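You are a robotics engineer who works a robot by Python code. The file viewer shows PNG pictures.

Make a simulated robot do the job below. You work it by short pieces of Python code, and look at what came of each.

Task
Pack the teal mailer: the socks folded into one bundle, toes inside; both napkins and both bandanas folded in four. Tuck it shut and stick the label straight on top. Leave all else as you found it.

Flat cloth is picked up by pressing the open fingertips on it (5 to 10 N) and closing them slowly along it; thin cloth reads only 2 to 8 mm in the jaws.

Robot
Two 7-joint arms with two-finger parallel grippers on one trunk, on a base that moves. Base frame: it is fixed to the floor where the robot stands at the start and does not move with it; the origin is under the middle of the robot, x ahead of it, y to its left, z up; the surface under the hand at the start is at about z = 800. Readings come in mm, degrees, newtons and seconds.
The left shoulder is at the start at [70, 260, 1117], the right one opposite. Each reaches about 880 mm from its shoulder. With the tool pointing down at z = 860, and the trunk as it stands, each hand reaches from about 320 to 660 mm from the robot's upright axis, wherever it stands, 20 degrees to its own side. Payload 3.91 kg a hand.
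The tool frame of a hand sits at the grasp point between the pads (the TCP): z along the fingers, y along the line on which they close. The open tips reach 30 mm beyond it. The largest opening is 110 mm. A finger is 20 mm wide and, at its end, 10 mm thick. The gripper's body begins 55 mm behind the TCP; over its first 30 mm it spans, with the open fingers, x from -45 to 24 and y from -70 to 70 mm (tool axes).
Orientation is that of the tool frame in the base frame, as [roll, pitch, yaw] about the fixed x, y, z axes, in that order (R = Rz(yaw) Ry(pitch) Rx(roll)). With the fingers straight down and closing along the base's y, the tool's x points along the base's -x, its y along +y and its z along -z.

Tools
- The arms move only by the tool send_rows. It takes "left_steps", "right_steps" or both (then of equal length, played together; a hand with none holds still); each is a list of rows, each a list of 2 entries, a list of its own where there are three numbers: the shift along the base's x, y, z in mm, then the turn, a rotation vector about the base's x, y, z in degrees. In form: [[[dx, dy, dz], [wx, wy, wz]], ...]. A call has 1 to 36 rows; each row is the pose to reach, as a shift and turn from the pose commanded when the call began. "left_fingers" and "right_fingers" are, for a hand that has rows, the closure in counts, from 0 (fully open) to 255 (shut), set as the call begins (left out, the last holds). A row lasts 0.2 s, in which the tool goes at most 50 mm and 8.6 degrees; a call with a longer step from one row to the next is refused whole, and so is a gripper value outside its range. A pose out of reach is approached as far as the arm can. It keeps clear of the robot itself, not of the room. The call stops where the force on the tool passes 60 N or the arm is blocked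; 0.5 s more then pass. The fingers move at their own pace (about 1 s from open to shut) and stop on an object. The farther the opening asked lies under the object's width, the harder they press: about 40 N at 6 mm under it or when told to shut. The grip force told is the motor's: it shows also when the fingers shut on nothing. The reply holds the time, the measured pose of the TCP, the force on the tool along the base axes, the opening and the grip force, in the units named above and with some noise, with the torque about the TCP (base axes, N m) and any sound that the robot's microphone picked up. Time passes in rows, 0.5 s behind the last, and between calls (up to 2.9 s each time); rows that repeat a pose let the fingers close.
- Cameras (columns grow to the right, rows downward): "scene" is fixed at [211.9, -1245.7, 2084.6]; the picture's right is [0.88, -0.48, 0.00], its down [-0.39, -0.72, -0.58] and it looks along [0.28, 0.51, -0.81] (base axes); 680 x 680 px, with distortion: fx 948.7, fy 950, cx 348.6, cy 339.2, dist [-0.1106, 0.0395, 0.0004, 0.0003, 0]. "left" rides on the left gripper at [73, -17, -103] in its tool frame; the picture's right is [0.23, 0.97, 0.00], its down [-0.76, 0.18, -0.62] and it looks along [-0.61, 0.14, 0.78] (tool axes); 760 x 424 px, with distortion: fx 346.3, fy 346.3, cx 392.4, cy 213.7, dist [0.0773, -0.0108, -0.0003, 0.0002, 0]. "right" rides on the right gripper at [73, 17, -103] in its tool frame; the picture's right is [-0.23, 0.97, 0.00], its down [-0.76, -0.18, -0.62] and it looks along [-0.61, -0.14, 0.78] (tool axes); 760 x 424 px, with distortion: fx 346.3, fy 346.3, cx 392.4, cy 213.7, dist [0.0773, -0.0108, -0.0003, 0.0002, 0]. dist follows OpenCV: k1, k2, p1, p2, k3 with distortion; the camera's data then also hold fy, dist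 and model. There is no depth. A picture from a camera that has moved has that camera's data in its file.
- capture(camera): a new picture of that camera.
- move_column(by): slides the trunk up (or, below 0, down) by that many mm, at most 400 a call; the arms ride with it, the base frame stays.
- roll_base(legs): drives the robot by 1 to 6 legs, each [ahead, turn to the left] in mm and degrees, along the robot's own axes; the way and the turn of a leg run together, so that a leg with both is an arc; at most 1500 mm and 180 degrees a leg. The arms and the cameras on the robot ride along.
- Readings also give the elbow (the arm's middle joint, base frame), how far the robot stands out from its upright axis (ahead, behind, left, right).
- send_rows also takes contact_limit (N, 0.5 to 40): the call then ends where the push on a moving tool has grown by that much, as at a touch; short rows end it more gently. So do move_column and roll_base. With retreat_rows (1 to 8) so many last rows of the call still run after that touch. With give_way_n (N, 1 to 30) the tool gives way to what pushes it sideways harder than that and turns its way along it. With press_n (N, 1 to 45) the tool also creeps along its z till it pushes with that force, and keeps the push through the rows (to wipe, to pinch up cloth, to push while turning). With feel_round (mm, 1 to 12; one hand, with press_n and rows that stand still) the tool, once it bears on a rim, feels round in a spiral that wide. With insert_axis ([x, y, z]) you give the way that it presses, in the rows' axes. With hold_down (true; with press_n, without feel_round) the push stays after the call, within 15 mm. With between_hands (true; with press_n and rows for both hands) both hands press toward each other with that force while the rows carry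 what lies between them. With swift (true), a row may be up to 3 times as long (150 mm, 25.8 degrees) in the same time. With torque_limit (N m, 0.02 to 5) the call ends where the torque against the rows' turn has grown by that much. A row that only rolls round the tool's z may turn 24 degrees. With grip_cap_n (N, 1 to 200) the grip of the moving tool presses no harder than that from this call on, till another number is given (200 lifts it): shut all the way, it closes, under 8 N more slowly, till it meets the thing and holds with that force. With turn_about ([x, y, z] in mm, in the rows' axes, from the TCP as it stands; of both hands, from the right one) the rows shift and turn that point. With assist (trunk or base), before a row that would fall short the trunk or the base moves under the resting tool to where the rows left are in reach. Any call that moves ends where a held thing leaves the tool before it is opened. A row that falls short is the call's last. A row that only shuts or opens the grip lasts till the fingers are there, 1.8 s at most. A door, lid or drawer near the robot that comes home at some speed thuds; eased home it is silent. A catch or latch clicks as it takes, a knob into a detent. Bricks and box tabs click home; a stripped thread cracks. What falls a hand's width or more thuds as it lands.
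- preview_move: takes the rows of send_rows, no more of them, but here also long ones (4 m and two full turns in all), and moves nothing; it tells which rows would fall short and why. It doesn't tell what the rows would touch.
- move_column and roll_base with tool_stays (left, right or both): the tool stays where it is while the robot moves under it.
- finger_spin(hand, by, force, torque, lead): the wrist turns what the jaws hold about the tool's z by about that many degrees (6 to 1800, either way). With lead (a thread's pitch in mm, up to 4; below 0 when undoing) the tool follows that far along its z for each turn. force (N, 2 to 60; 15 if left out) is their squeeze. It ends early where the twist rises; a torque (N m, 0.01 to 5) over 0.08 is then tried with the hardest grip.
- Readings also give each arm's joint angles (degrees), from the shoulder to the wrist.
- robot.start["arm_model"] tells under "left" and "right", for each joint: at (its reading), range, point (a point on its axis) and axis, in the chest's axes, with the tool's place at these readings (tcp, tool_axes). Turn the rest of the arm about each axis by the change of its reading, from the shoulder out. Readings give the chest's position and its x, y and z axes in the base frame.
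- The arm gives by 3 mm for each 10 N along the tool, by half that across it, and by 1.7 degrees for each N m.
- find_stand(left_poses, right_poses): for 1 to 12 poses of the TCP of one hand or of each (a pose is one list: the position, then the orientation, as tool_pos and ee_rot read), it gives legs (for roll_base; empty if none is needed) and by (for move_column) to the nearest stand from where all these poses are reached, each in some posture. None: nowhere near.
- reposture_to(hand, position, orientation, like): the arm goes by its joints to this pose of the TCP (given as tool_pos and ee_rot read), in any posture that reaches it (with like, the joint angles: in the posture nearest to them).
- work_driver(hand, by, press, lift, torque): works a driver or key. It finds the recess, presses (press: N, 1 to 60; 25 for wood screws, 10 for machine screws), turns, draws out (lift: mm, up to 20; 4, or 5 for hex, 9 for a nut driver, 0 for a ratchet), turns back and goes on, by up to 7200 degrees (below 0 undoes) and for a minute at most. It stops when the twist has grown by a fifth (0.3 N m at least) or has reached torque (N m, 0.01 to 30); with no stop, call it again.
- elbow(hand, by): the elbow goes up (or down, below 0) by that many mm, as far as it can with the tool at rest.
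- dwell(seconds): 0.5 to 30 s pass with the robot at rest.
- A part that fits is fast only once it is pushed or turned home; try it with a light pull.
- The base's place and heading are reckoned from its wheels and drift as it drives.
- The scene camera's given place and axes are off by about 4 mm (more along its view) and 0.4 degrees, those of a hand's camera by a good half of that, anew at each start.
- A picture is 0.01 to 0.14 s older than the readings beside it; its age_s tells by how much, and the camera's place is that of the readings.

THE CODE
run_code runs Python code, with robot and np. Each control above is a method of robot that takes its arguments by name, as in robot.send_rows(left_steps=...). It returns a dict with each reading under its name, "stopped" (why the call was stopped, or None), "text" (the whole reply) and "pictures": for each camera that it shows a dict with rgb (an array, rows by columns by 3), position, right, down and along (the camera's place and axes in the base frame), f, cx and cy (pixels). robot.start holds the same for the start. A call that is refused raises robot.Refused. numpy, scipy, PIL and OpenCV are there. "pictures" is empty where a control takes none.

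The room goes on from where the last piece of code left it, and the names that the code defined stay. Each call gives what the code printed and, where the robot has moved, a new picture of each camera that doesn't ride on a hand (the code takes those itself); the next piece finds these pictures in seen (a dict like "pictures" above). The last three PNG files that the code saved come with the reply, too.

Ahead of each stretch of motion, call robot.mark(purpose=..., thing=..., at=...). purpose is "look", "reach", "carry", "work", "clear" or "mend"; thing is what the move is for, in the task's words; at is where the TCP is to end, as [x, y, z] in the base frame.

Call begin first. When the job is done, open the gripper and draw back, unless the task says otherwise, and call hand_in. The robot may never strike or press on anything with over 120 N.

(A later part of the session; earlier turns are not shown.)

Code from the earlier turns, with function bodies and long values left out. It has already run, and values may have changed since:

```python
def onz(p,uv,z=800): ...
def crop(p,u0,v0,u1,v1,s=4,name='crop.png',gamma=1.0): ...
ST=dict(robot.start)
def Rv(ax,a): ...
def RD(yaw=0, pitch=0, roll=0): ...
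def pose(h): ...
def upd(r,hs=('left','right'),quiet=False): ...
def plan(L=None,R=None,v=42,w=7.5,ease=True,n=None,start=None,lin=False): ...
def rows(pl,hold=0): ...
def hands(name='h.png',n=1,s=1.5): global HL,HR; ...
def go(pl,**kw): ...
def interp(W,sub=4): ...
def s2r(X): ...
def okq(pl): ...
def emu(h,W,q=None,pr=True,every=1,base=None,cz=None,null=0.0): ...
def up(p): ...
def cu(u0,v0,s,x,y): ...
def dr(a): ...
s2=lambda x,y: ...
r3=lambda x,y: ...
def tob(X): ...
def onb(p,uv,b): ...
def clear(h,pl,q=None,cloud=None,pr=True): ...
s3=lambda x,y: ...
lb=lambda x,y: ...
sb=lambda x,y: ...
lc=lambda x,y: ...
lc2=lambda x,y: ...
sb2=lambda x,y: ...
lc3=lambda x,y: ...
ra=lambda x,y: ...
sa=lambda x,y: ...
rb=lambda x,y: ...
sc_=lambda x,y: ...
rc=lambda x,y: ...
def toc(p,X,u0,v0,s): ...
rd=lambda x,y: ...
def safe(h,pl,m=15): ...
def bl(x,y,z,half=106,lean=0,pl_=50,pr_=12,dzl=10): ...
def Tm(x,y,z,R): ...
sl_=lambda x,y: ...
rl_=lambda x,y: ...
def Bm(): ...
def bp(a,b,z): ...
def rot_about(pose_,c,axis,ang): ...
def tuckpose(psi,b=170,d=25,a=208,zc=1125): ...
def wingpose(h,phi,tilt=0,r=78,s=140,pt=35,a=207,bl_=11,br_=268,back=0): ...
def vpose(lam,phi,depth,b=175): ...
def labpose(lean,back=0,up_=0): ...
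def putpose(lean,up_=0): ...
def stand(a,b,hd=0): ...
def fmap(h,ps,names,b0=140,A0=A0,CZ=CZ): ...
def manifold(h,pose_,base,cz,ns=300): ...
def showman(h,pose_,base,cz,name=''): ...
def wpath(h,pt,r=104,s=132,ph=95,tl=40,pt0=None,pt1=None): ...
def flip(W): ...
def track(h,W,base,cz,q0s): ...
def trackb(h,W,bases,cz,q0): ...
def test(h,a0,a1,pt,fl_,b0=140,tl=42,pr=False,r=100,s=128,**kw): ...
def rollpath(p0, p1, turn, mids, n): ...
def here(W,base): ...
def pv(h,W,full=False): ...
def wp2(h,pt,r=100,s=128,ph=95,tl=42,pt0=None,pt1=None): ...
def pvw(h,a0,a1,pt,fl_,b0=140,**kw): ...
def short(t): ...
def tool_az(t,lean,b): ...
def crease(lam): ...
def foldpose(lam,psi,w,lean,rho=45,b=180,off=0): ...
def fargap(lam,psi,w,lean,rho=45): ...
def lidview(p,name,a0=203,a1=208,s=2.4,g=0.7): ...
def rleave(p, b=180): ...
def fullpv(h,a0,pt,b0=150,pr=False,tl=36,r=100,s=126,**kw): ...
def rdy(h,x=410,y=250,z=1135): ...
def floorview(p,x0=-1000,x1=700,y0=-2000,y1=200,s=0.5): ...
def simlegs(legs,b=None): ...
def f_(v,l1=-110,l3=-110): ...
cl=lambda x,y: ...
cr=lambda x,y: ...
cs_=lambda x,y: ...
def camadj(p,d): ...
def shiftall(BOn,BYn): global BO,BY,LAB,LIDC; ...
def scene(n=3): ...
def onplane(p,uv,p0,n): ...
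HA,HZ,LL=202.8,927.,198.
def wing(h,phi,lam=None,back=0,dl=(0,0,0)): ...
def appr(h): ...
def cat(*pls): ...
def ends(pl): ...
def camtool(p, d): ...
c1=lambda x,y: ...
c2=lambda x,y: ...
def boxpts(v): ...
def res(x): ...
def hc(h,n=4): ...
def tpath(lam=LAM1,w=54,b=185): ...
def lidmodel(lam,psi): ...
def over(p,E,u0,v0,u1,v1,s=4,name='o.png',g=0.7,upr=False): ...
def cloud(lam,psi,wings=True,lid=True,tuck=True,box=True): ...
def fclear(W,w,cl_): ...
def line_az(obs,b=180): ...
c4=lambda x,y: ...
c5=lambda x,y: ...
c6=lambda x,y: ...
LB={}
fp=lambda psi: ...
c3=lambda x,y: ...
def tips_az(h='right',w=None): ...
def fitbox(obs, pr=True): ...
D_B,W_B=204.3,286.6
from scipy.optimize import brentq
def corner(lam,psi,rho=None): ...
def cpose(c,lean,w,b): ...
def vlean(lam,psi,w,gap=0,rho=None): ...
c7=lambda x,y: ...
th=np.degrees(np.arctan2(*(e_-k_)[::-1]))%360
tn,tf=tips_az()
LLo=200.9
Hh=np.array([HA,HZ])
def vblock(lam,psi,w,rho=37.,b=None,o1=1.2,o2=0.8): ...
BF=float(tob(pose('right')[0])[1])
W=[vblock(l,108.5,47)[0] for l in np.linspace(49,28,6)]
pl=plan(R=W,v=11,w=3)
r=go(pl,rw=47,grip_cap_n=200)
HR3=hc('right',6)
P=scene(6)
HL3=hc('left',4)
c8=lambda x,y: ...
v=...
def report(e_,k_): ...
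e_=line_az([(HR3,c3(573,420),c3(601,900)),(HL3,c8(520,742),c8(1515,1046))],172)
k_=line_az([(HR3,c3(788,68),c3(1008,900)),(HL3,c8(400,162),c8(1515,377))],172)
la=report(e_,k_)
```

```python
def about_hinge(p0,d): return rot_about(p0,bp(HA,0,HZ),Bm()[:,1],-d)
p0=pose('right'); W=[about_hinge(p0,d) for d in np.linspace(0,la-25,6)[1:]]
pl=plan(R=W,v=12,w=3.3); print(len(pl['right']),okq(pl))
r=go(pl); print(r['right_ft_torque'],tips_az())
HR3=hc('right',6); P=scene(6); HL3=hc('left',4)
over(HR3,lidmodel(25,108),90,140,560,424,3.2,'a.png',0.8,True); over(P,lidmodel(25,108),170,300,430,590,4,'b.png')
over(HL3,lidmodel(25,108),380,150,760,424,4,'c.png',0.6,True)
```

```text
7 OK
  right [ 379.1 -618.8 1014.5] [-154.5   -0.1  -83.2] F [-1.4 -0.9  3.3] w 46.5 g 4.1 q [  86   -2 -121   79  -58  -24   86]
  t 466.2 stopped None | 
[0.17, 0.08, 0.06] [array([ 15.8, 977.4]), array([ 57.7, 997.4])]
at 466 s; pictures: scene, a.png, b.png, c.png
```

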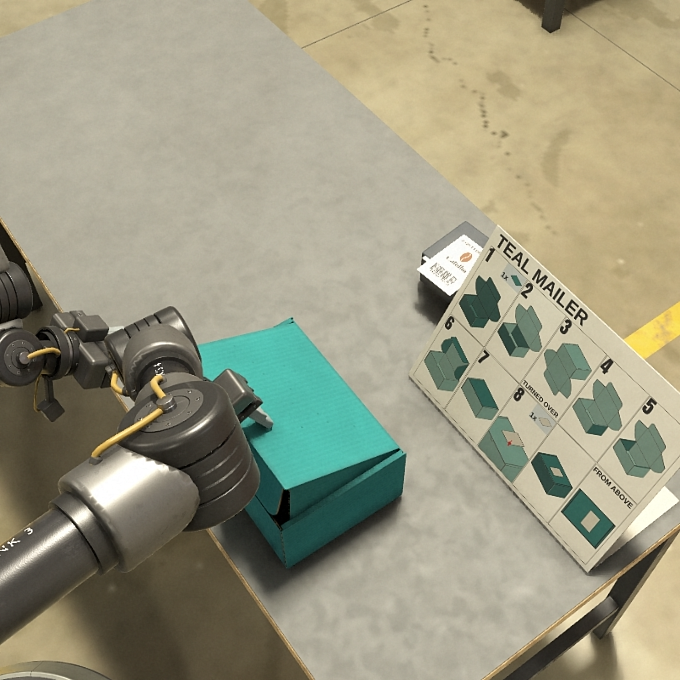

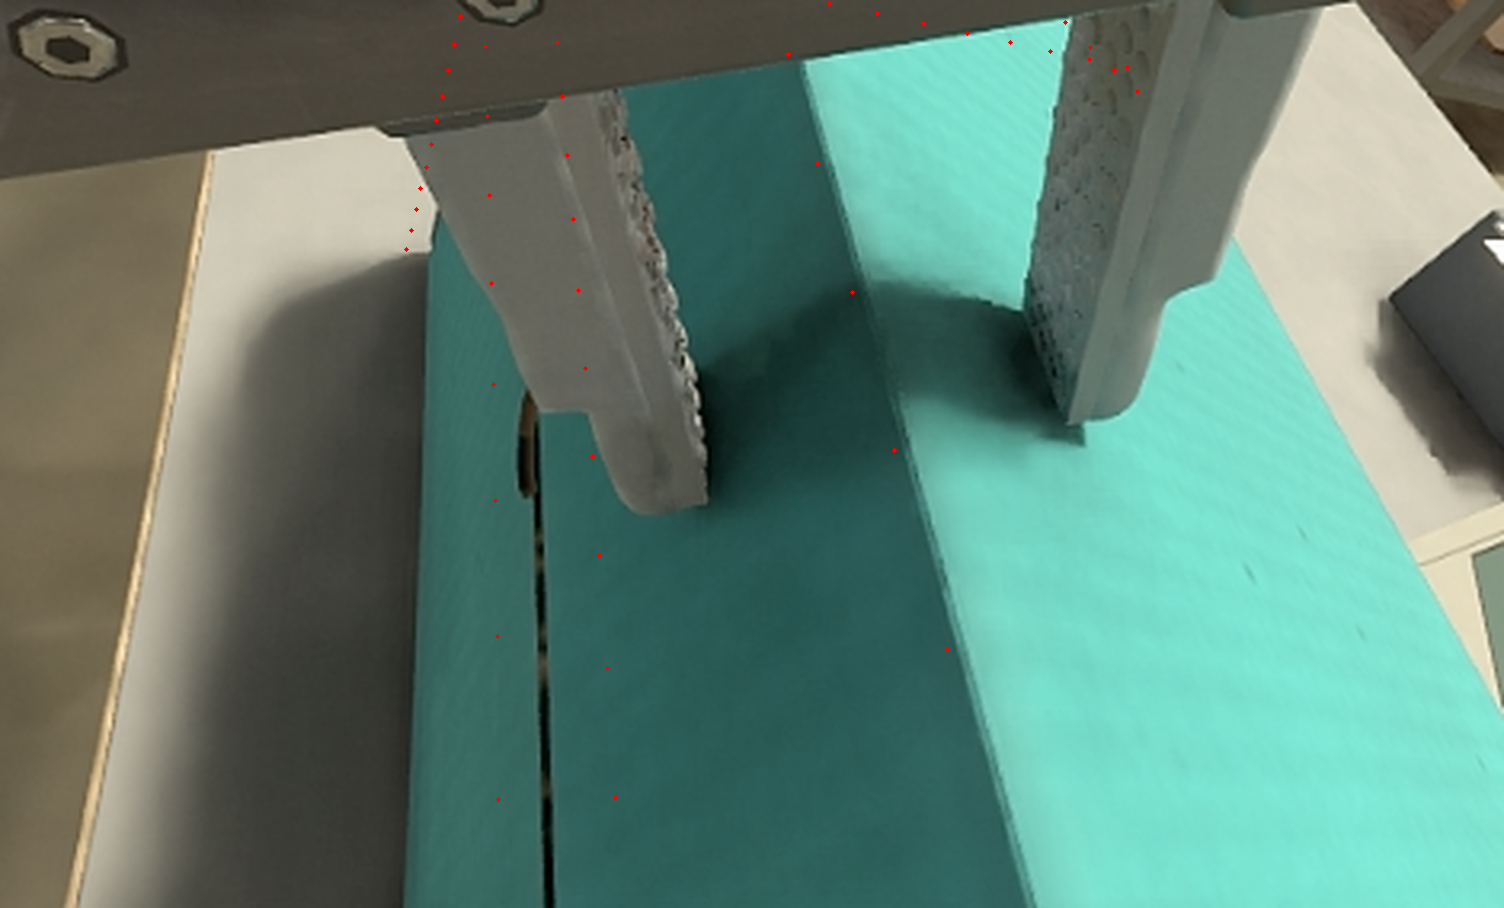

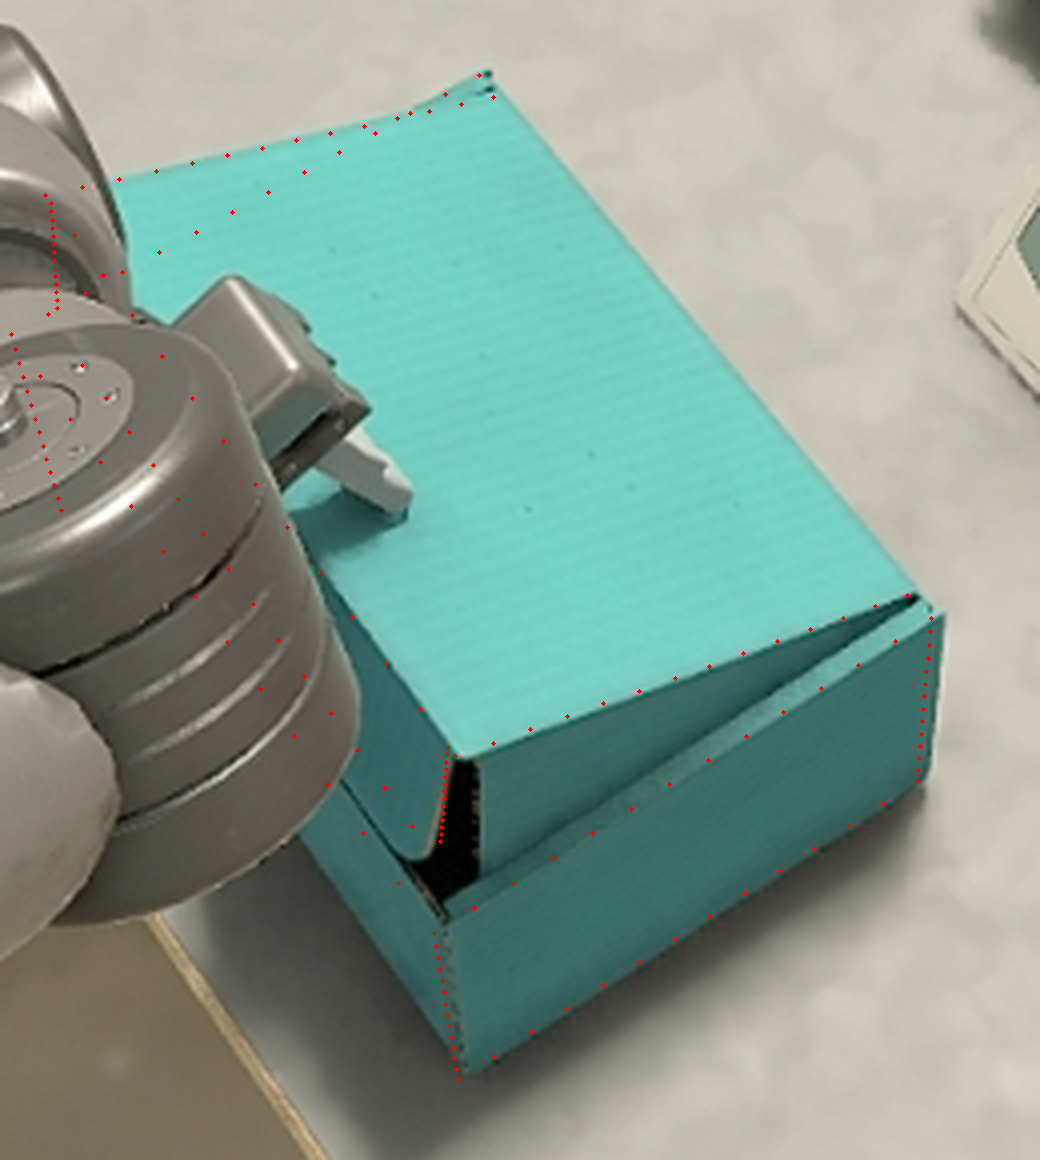

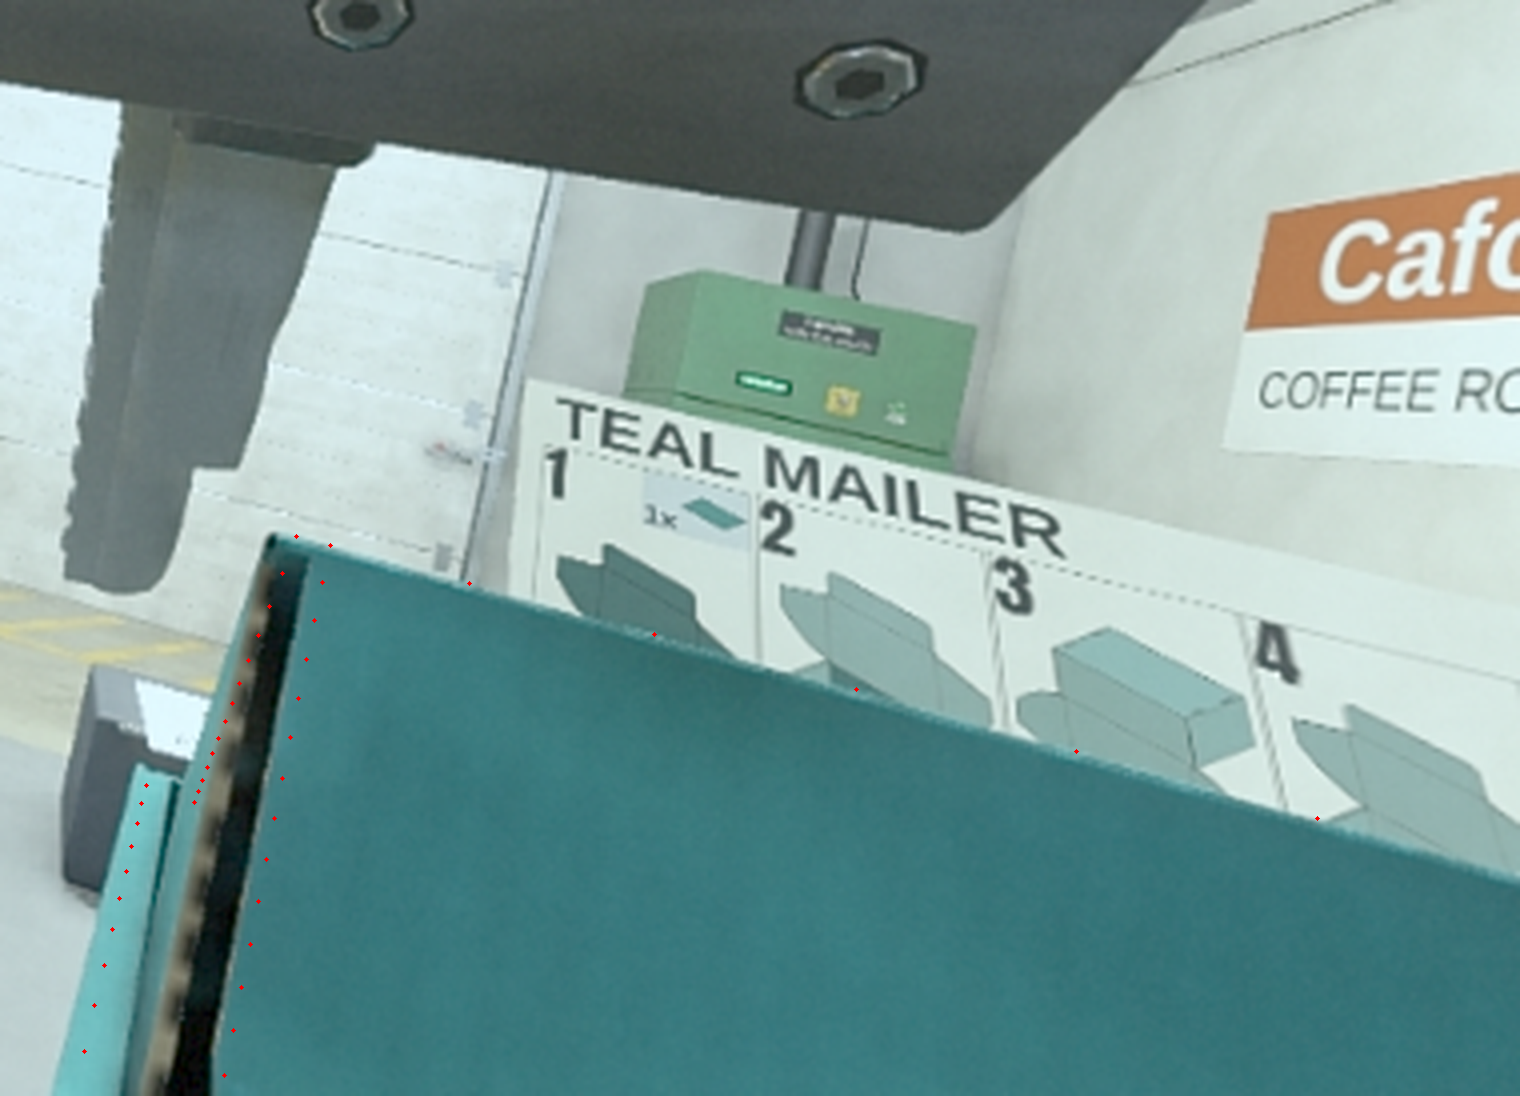

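```python
v=fitbox([(P,c4(447,922),(0,W_B,927)),(P,c4(470,1074),(0,W_B,800)),(P,c4(944,613),(D_B,W_B,927)),(P,c4(928,776),(D_B,W_B,800)),(P,c4(488,70),(D_B,0,927))])
BO=np.array([v[0],v[1],0.]); BY=float(v[2])
k_=line_az([(HR3,c3(803,65),c3(1030,900)),(HL3,c8(400,570),c8(1515,881))],172)
def onray(p,u0,u1,z_,b=172):
    X=tob(onz(p,[u0,u1],z_)); return X[0,0]+(X[1,0]-X[0,0])*(b-X[0,1])/(X[1,1]-X[0,1])
ze=brentq(lambda z_:np.hypot(onray(HR3,c3(542,520),c3(554,900),z_)-k_[0],z_-k_[1])-79,900,980); e_=np.array([onray(HR3,c3(542,520),c3(554,900),ze),ze])
la=report(e_,k_); print('rim outer',onray(HR3,c3(533,520),c3(543,900),931),'cam',tob(HR3['position']))
crop(up(HR3),220,240,300,424,7,'a.png',0.5); crop(P,240,480,310,550,14,'b.png',0.6)
```

```text
box [ 338.9 -450.8    7.1] rel [4.7 0.1 0. ] res [ 0.   1.1 -0.  -0.3 -0.3 -0.5 -0.1 -0.3  0.5 -0.1]
edge [  0.7 933.6] crease [  19.7 1010.3] len 79.0 theta 256.0 lam 24.5 psi 100.5 LL 201.2 dist 202.2
[ 11.  977.4] [ 52.9 997.4] near: along,off 34.0 0.5 far: 35.6 2.1
rim outer -0.08108846295776136 cam [ -39.1  244.4 1099.2]
at 466 s; pictures: a.png, b.png
```

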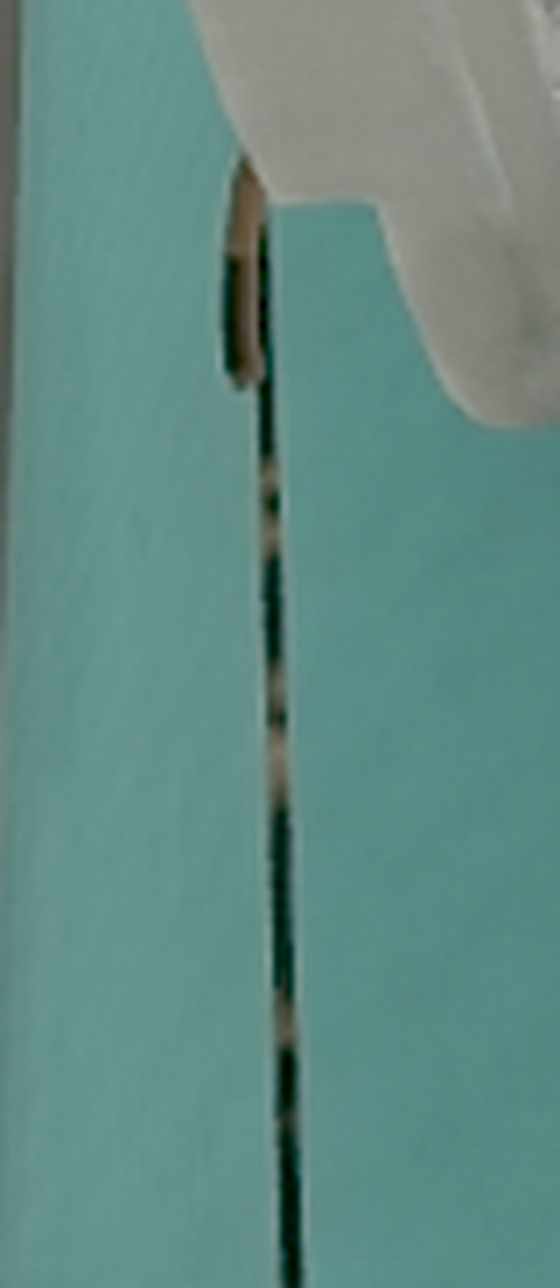

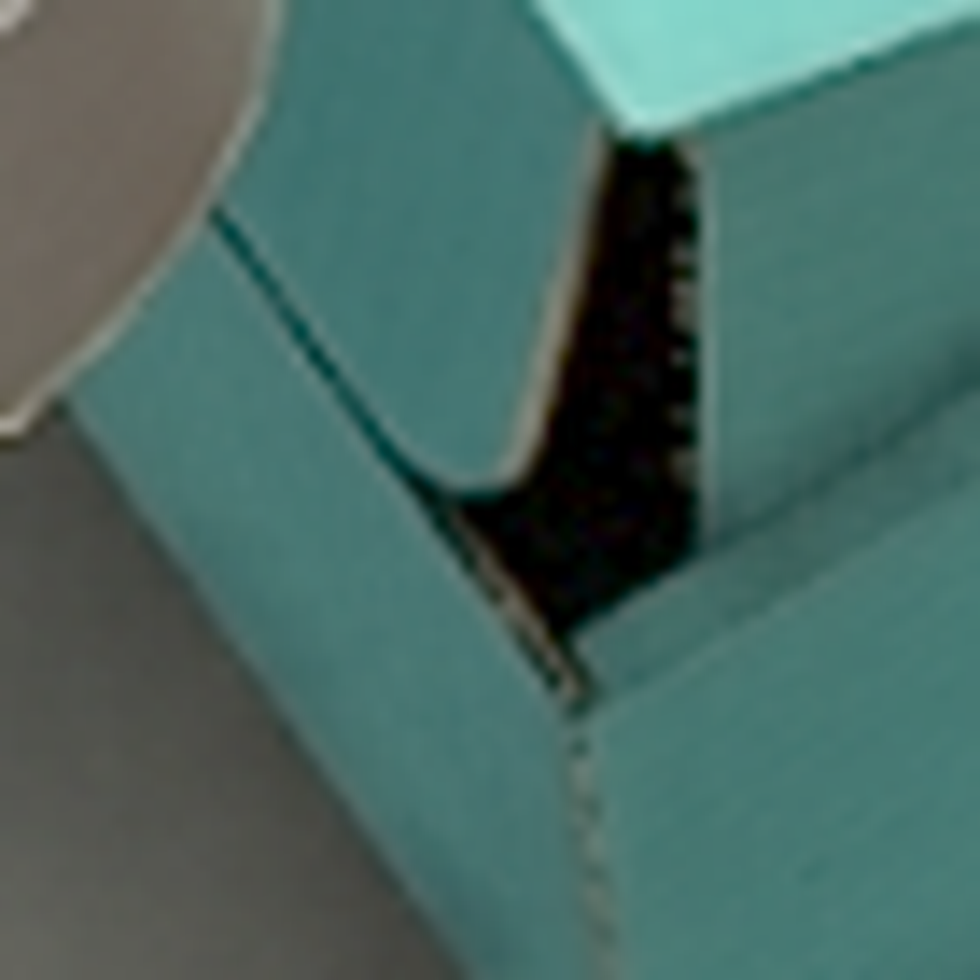

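```python
LLo=201.; BF=float(tob(pose('right')[0])[1])
pv_,l_,rf_=vblock(24.8,108,41.5,rho=34.,o1=0.5,o2=0.8); print(l_,rf_,(pv_[0]-pose('right')[0]).round(1))
r=go({'right':[pv_]*2},rw=41.5); print(r['right_ft_torque'],tips_az())
HR3=hc('right',6); P=scene(6); HL3=hc('left',4)
crop(up(HR3),90,140,560,424,3.2,'a.png',0.7); crop(P,170,300,430,590,4,'b.png',0.7)
```

```text
28.538691813125954 34.81001778990882 [ 0.7  0.1 -0.6]
  right [ 379.2 -618.5 1013.6] [-151.4    0.1  -82.7] F [-1.9 -1.5  2.2] w 38.6 g 0.1 q [  86   -2 -122   81  -57  -28   87]
  t 467.3 stopped stopped in row 2 (right hand): the held thing left the tool; the commanded pose is now the measured one | stopped in row 2 (right hand): the held thing left the tool; the commanded pose is now the measured one
[0.11, 0.11, 0.03] [array([ 16.6, 978. ]), array([ 50.5, 996.5])]
at 468 s; pictures: scene, a.png, b.png
```

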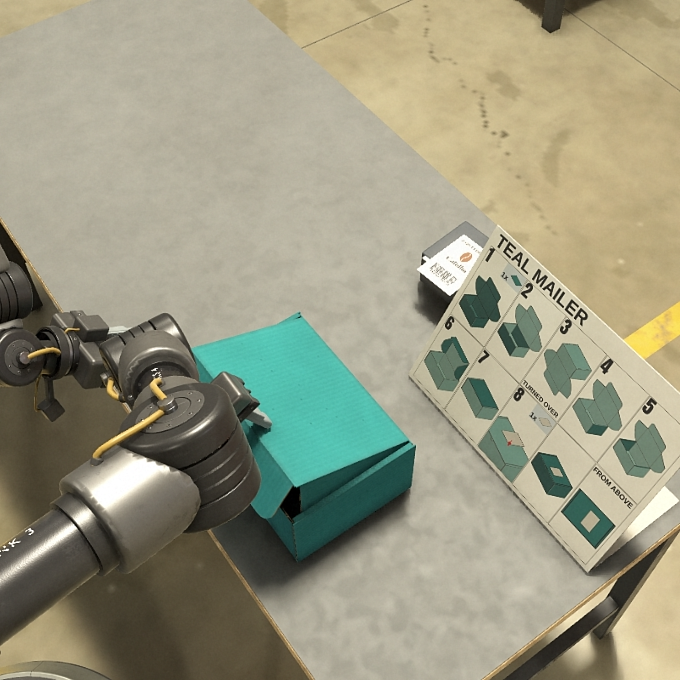

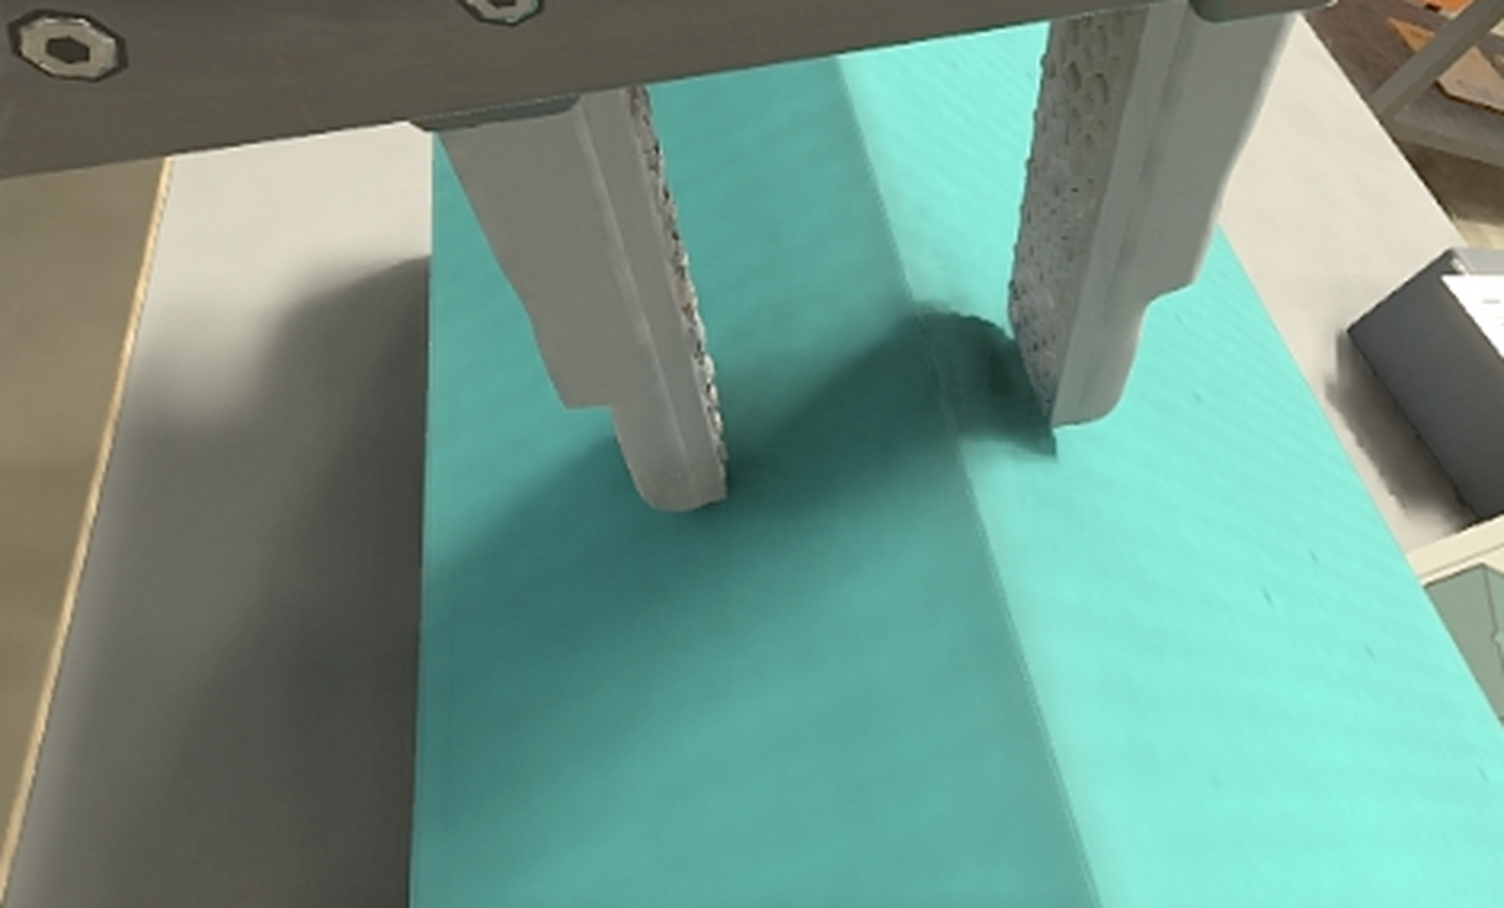

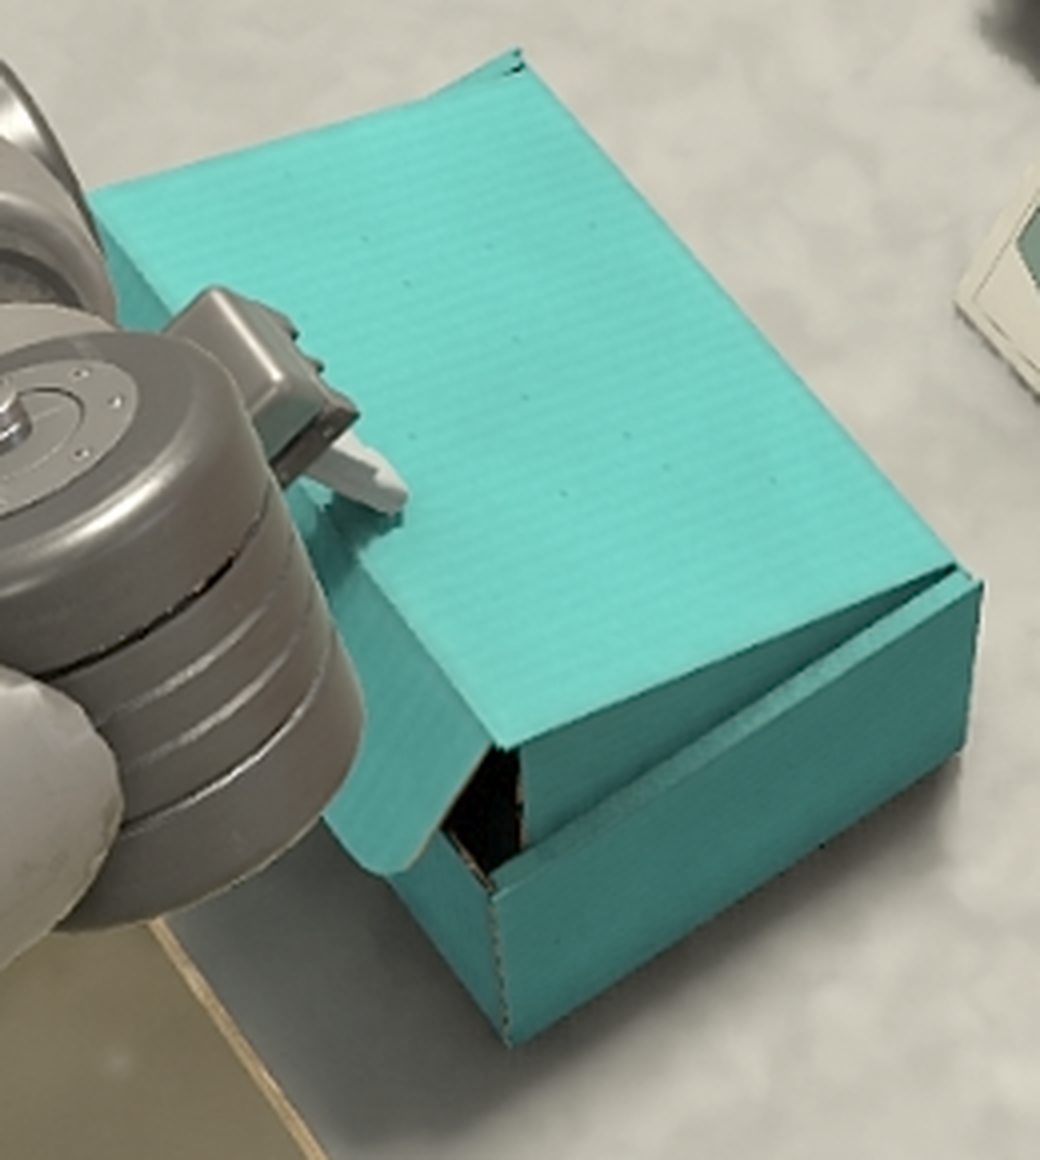

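```python
v=fitbox([(P,c4(493,897),(0,W_B,927)),(P,c4(513,1047),(0,W_B,800)),(P,c4(982,582),(D_B,W_B,927)),(P,c4(964,749),(D_B,W_B,800)),(P,c4(518,48),(D_B,0,927))])
BO=np.array([v[0],v[1],0.]); BY=float(v[2])
crop(up(HL3),380,150,760,424,4,'c.png',0.6)
zk=brentq(lambda z_:np.hypot(onray(HR3,c3(838,60),c3(1103,900),z_)-HA,z_-HZ)-201,960,1040); k_=np.array([onray(HR3,c3(838,60),c3(1103,900),zk),zk])
ze=brentq(lambda z_:np.hypot(onray(HR3,c3(432,150),c3(410,900),z_)-k_[0],z_-k_[1])-79,900,980); e_=np.array([onray(HR3,c3(432,150),c3(410,900),ze),ze])
la=report(e_,k_); b=ST['robot x, y, heading']; print('base',tob([b[0],b[1],0]),b[2]-BY); print({k:tob(v_).round() for k,v_ in LB.items()})
```

```text
box [ 353.6 -449.6    7.8] rel [14.8  0.6  0. ] res [ 0.1  0.5 -0.1 -0.  -0.3 -0.1 -0.2 -0.6  0.5  0.2]
edge [-29.9 938. ] crease [  16.4 1002.1] len 79.0 theta 234.2 lam 21.9 psi 76.1 LL 201.0 dist 233.0
[ -0.1 978. ] [ 33.8 996.5] near: along,off 29.1 -0.8 far: 18.3 1.3
base [-585.   167.6    0. ] 2.1436275536747056
{'NL': array([433.,   4., 872.]), 'FL': array([545.,  -9., 874.]), 'FR': array([556.,  67., 873.]), 'bar': array([456.,  -9., 871.]), 'NR': array([443.,  80., 872.])}
at 468 s; pictures: c.png
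```

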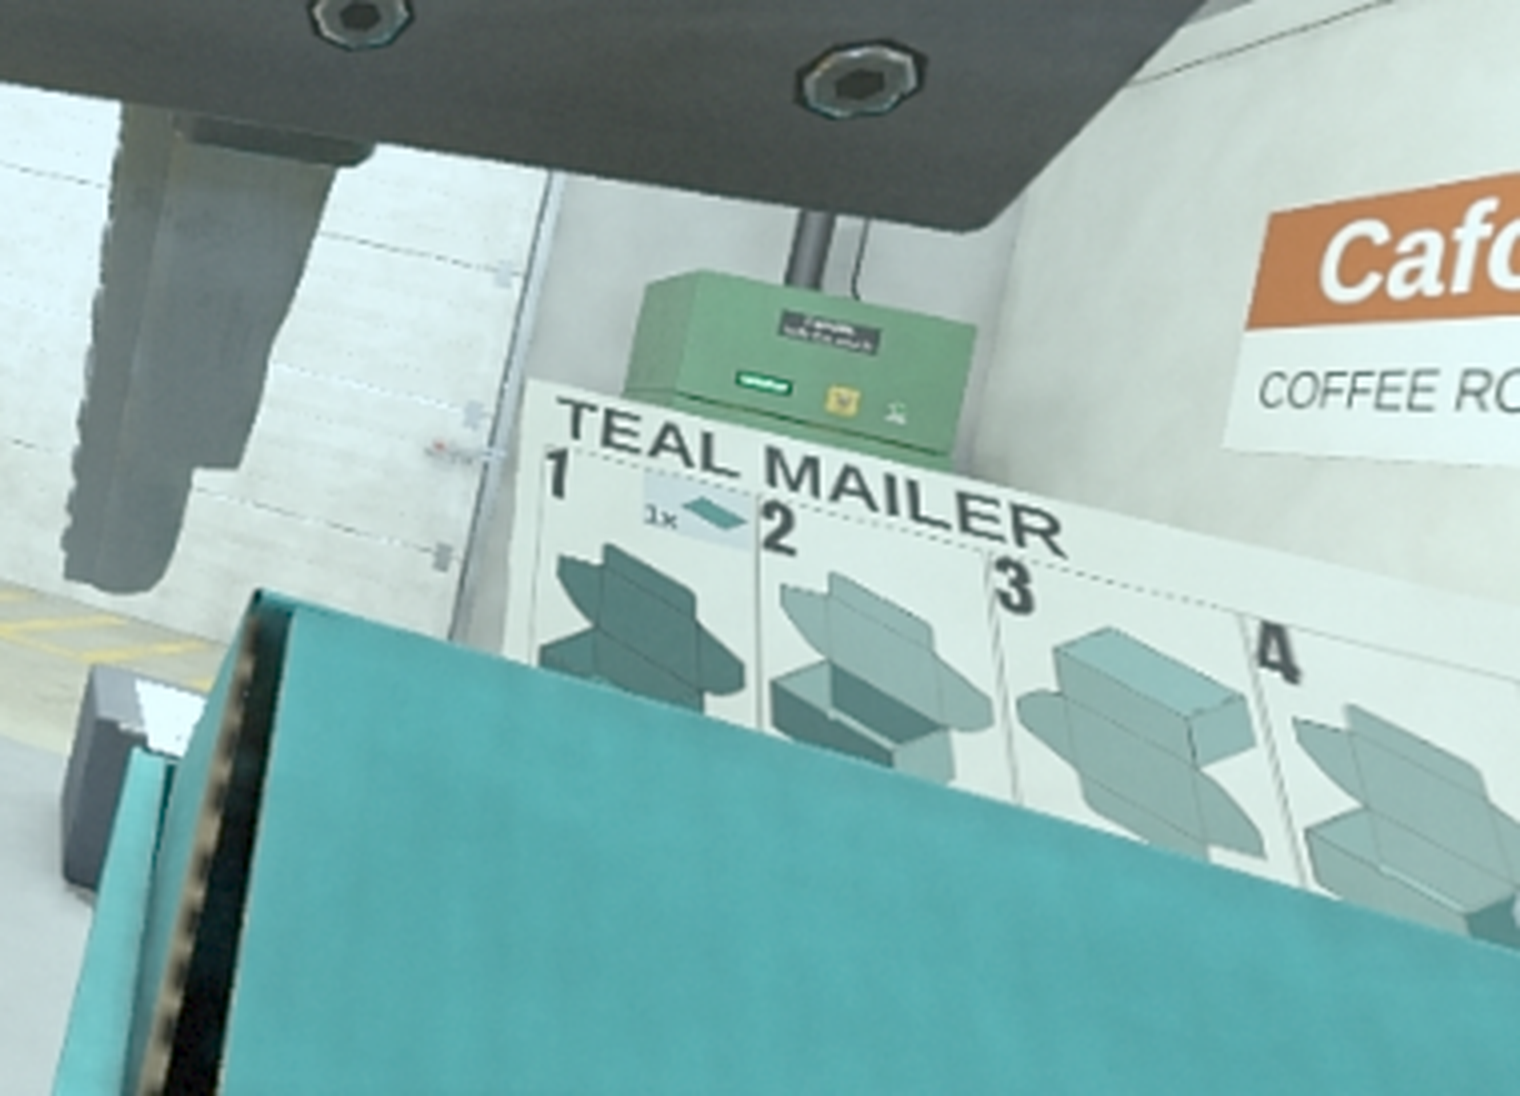

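```python
b=ST['robot x, y, heading']; BF=172.
def stop_pose(a=218,z=898,lean=3,b_=165): return Tm(*bp(a,b_,z),Rv(Bm()[:,1],-lean)@RD(BY-90))
def vb(lam,psi,w,rho,o1=0.5,o2=1.): return vblock(lam,psi,w,rho=rho,b=BF,o1=o1,o2=o2)
for w in (60,70,80,90): print(w,[np.round(vb(l,106,w,46)[1:],1).tolist() for l in (29,16)],np.round(vb(29,65,w,46)[1:],1))
def moved(W,d): sh=-d*np.r_[dr(b[2]),0]; return [(p+sh,R) for p,R in W]
for d in (170,200,230,260):
    sp=stop_pose(); L=[Tm(*bp(0,-40,1060),RD(BY-30,25))]+moved([stop_pose(232,1030,3,60),stop_pose(232,990),stop_pose(232,898),sp],d)
    Rw=[vb(29,60,70,46)[0]]; Rw=Rw+moved(Rw,d/2)+moved(Rw+[vb(29,85,70,46)[0],vb(29,106,70,46)[0],vb(16,106,70,46)[0],tool_az([25,920],20,BF)],d)
    o=[]
    for h,W in (('left',L),('right',Rw)):
        E=emu(h,interp([pose(h)]+W,5),pr=False); o.append('%-20s'%short(pv(h,W))+' e%.0f q5 %.0f q6 %.0f q4 %.0f q7 %.0f'%(E[:,7].max(),E[:,4].min(),E[:,5].min(),E[:,3].min(),E[:,6].max()))
    print(d,-585+d,' | '.join(o))
```

```text
60 [[20.1, 51.5], [33.1, 51.5]] [16.1 22.5]
70 [[11.4, 65.5], [24.4, 65.5]] [ 8.4 35.7]
80 [[5.5, 78.1], [18.5, 78.1]] [ 3.1 47.9]
90 [[1.3, 89.9], [14.3, 89.9]] [-0.8 59.5]
170 -415 3,4,5 the arm woul 50/0 e27 q5 -50 q6 -78 q4 21 q7 143 | OK                   e0 q5 -70 q6 -39 q4 60 q7 112
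200 -385 3,4,5 the arm woul 37/0 e13 q5 -49 q6 -78 q4 27 q7 143 | OK                   e0 q5 -74 q6 -41 q4 60 q7 120
230 -355 3,4,5 the arm woul 83/0 e0 q5 -49 q6 -78 q4 32 q7 143 | OK                   e0 q5 -78 q6 -42 q4 60 q7 129
260 -325 3,4,5 the arm woul 90/0 e0 q5 -50 q6 -78 q4 49 q7 143 | OK                   e0 q5 -83 q6 -42 q4 60 q7 139
at 468 s; pictures: scene
```

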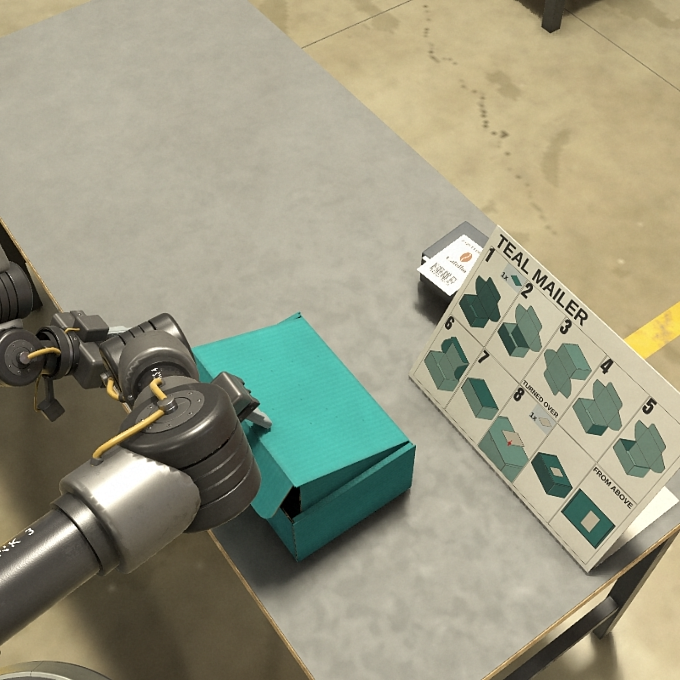

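```python
DD=240; hov=vb(29.5,58,70,46)[0]; lpre=stop_pose(-8,1040,3,-45)
L=[lpre,lpre]+moved([stop_pose(232,1000,3,100),stop_pose(232,975),stop_pose(232,898),sp,sp,sp,sp],DD); L[1]=lpre
Rw=[hov]+moved([hov]*5+[vb(29,106,70,46)[0],vb(16,106,70,46)[0],tool_az([25,920],20,BF)],DD)
print(robot.preview_move(**rows({'left':L,'right':Rw}))['text'][:400])
pl=plan(L=[Tm(*bp(-25,-42,1030),RD(BY-38,28)),lpre],R=[(pose('right')[0]*.45+hov[0]*.55,Rv(Bm()[:,1],11)@pose('right')[1]),hov],w=8.2); print(len(pl['left']),okq(pl)); emu('left',pl['left'],every=3)
robot.mark(purpose='mend',thing="the mailer's tuck flap: back the box with the left hand",at=np.round(sp[0]).tolist())
r=go(pl,lw=0,rw=70,grip_cap_n=200); print(tips_az())
hands(n=2)
```

```text
every row is in reach
15 OK
1 [  84   25 -137  114   -9  -73  142    0  139 -228 1366]
4 [  97   28 -146  113   -7  -43  131    0  132 -209 1440]
7 [ 103   27 -146  106  -14  -16  119    0  131 -214 1477]
10 [ 106   21 -146   98  -23    3  104    0  149 -250 1496]
13 [ 106   13 -146   90  -31   13   86    0  168 -295 1502]
15 [ 106   10 -146   88  -36   15   77    0  176 -317 1502]
  left [ 339.3 -406.  1069.9] [177.4   0.1  97.6] F [-0.1  0.4  0.4] w 0.0 g 29.4 q [  98   16 -128   84  -54    9   66]
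  right [ 396.8 -616.9 1037. ] [-175.1    0.   -82.2] F [ 0.2 -0.5  0.1] w 69.6 g 0.0 q [  88   -5 -117   59  -63    7   70]
  t 471.3 stopped None | 
[array([ -11.9, 1004.1]), array([  57.4, 1010.1])]
at 471 s; pictures: scene, h.png
```

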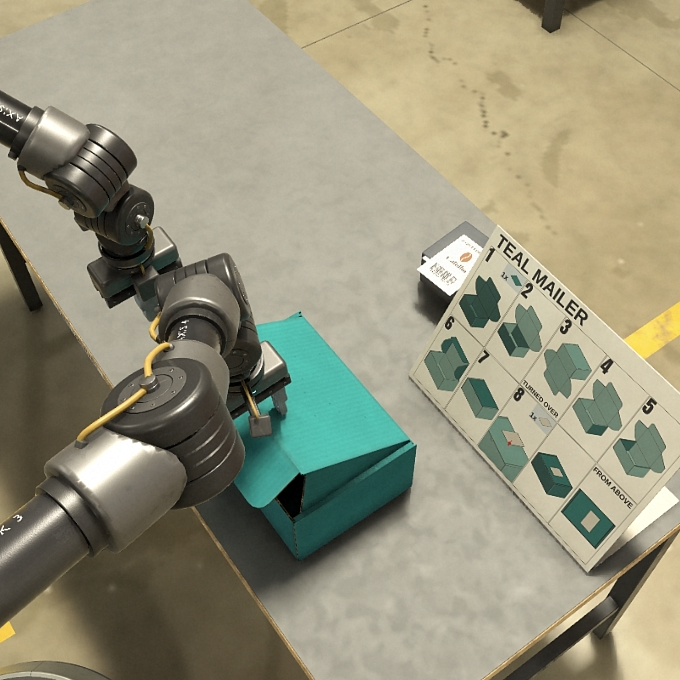

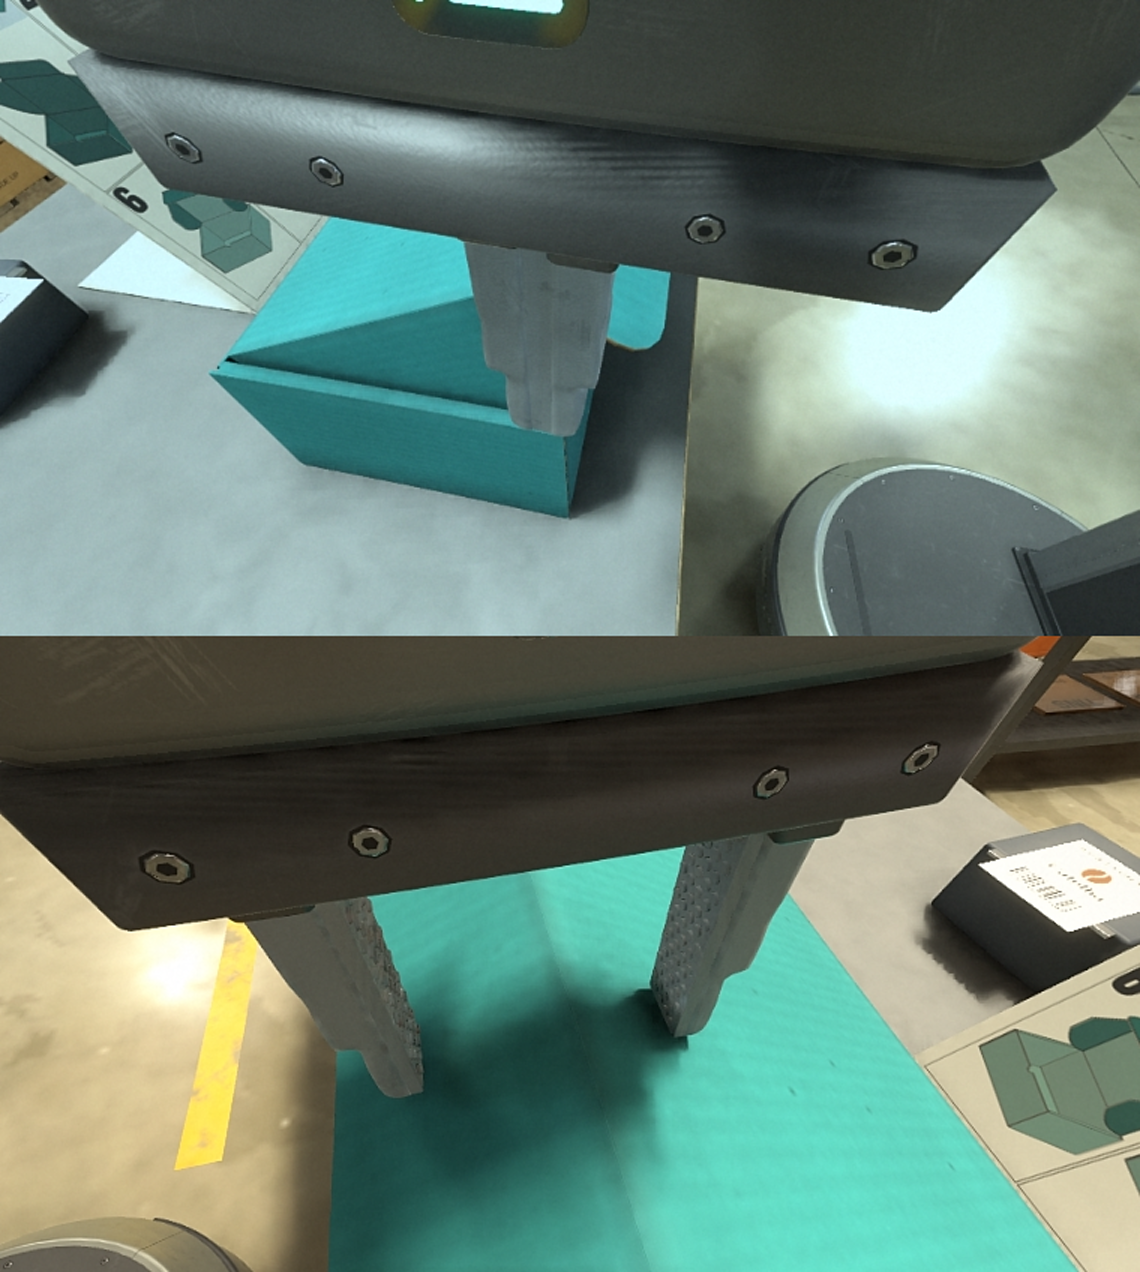

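```python
r=upd(robot.roll_base(legs=[[DD,0]],tool_stays='right')); print(ST['robot x, y, heading'],ST['chest position'],tips_az(),tob(pose('left')[0]).round())
HR3=hc('right',6); P=scene(6); HL3=hc('left',6)
over(HR3,lidmodel(28.5,57),200,140,660,424,3.2,'a.png',0.8,True); over(P,lidmodel(28.5,57),170,300,430,590,4,'b.png')
over(HL3,lidmodel(28.5,57),0,100,760,424,2,'c.png',0.7,True)
```

```text
left [ 567.6 -364.4 1070.1] [177.4   0.   97.8] F [0.  0.4 0.3] w 0.0 g 30.1 q [  98   16 -128   84  -54    9   67]
  right [ 389.8 -618.3 1037.6] [-175.     0.1  -82.2] F [ 1.7 -0.1  1.1] w 70.0 g 0.7 q [  85   -1 -113  116  -74  -18  118]
  t 476.6 stopped None | 
[24.3, -651.7, 10.4] [26.1, -652.4, 1424.4] [array([ -19.2, 1004.7]), array([  50.5, 1010.8])] [ 224.  -56. 1070.]
at 477 s; pictures: scene, a.png, b.png, c.png
```

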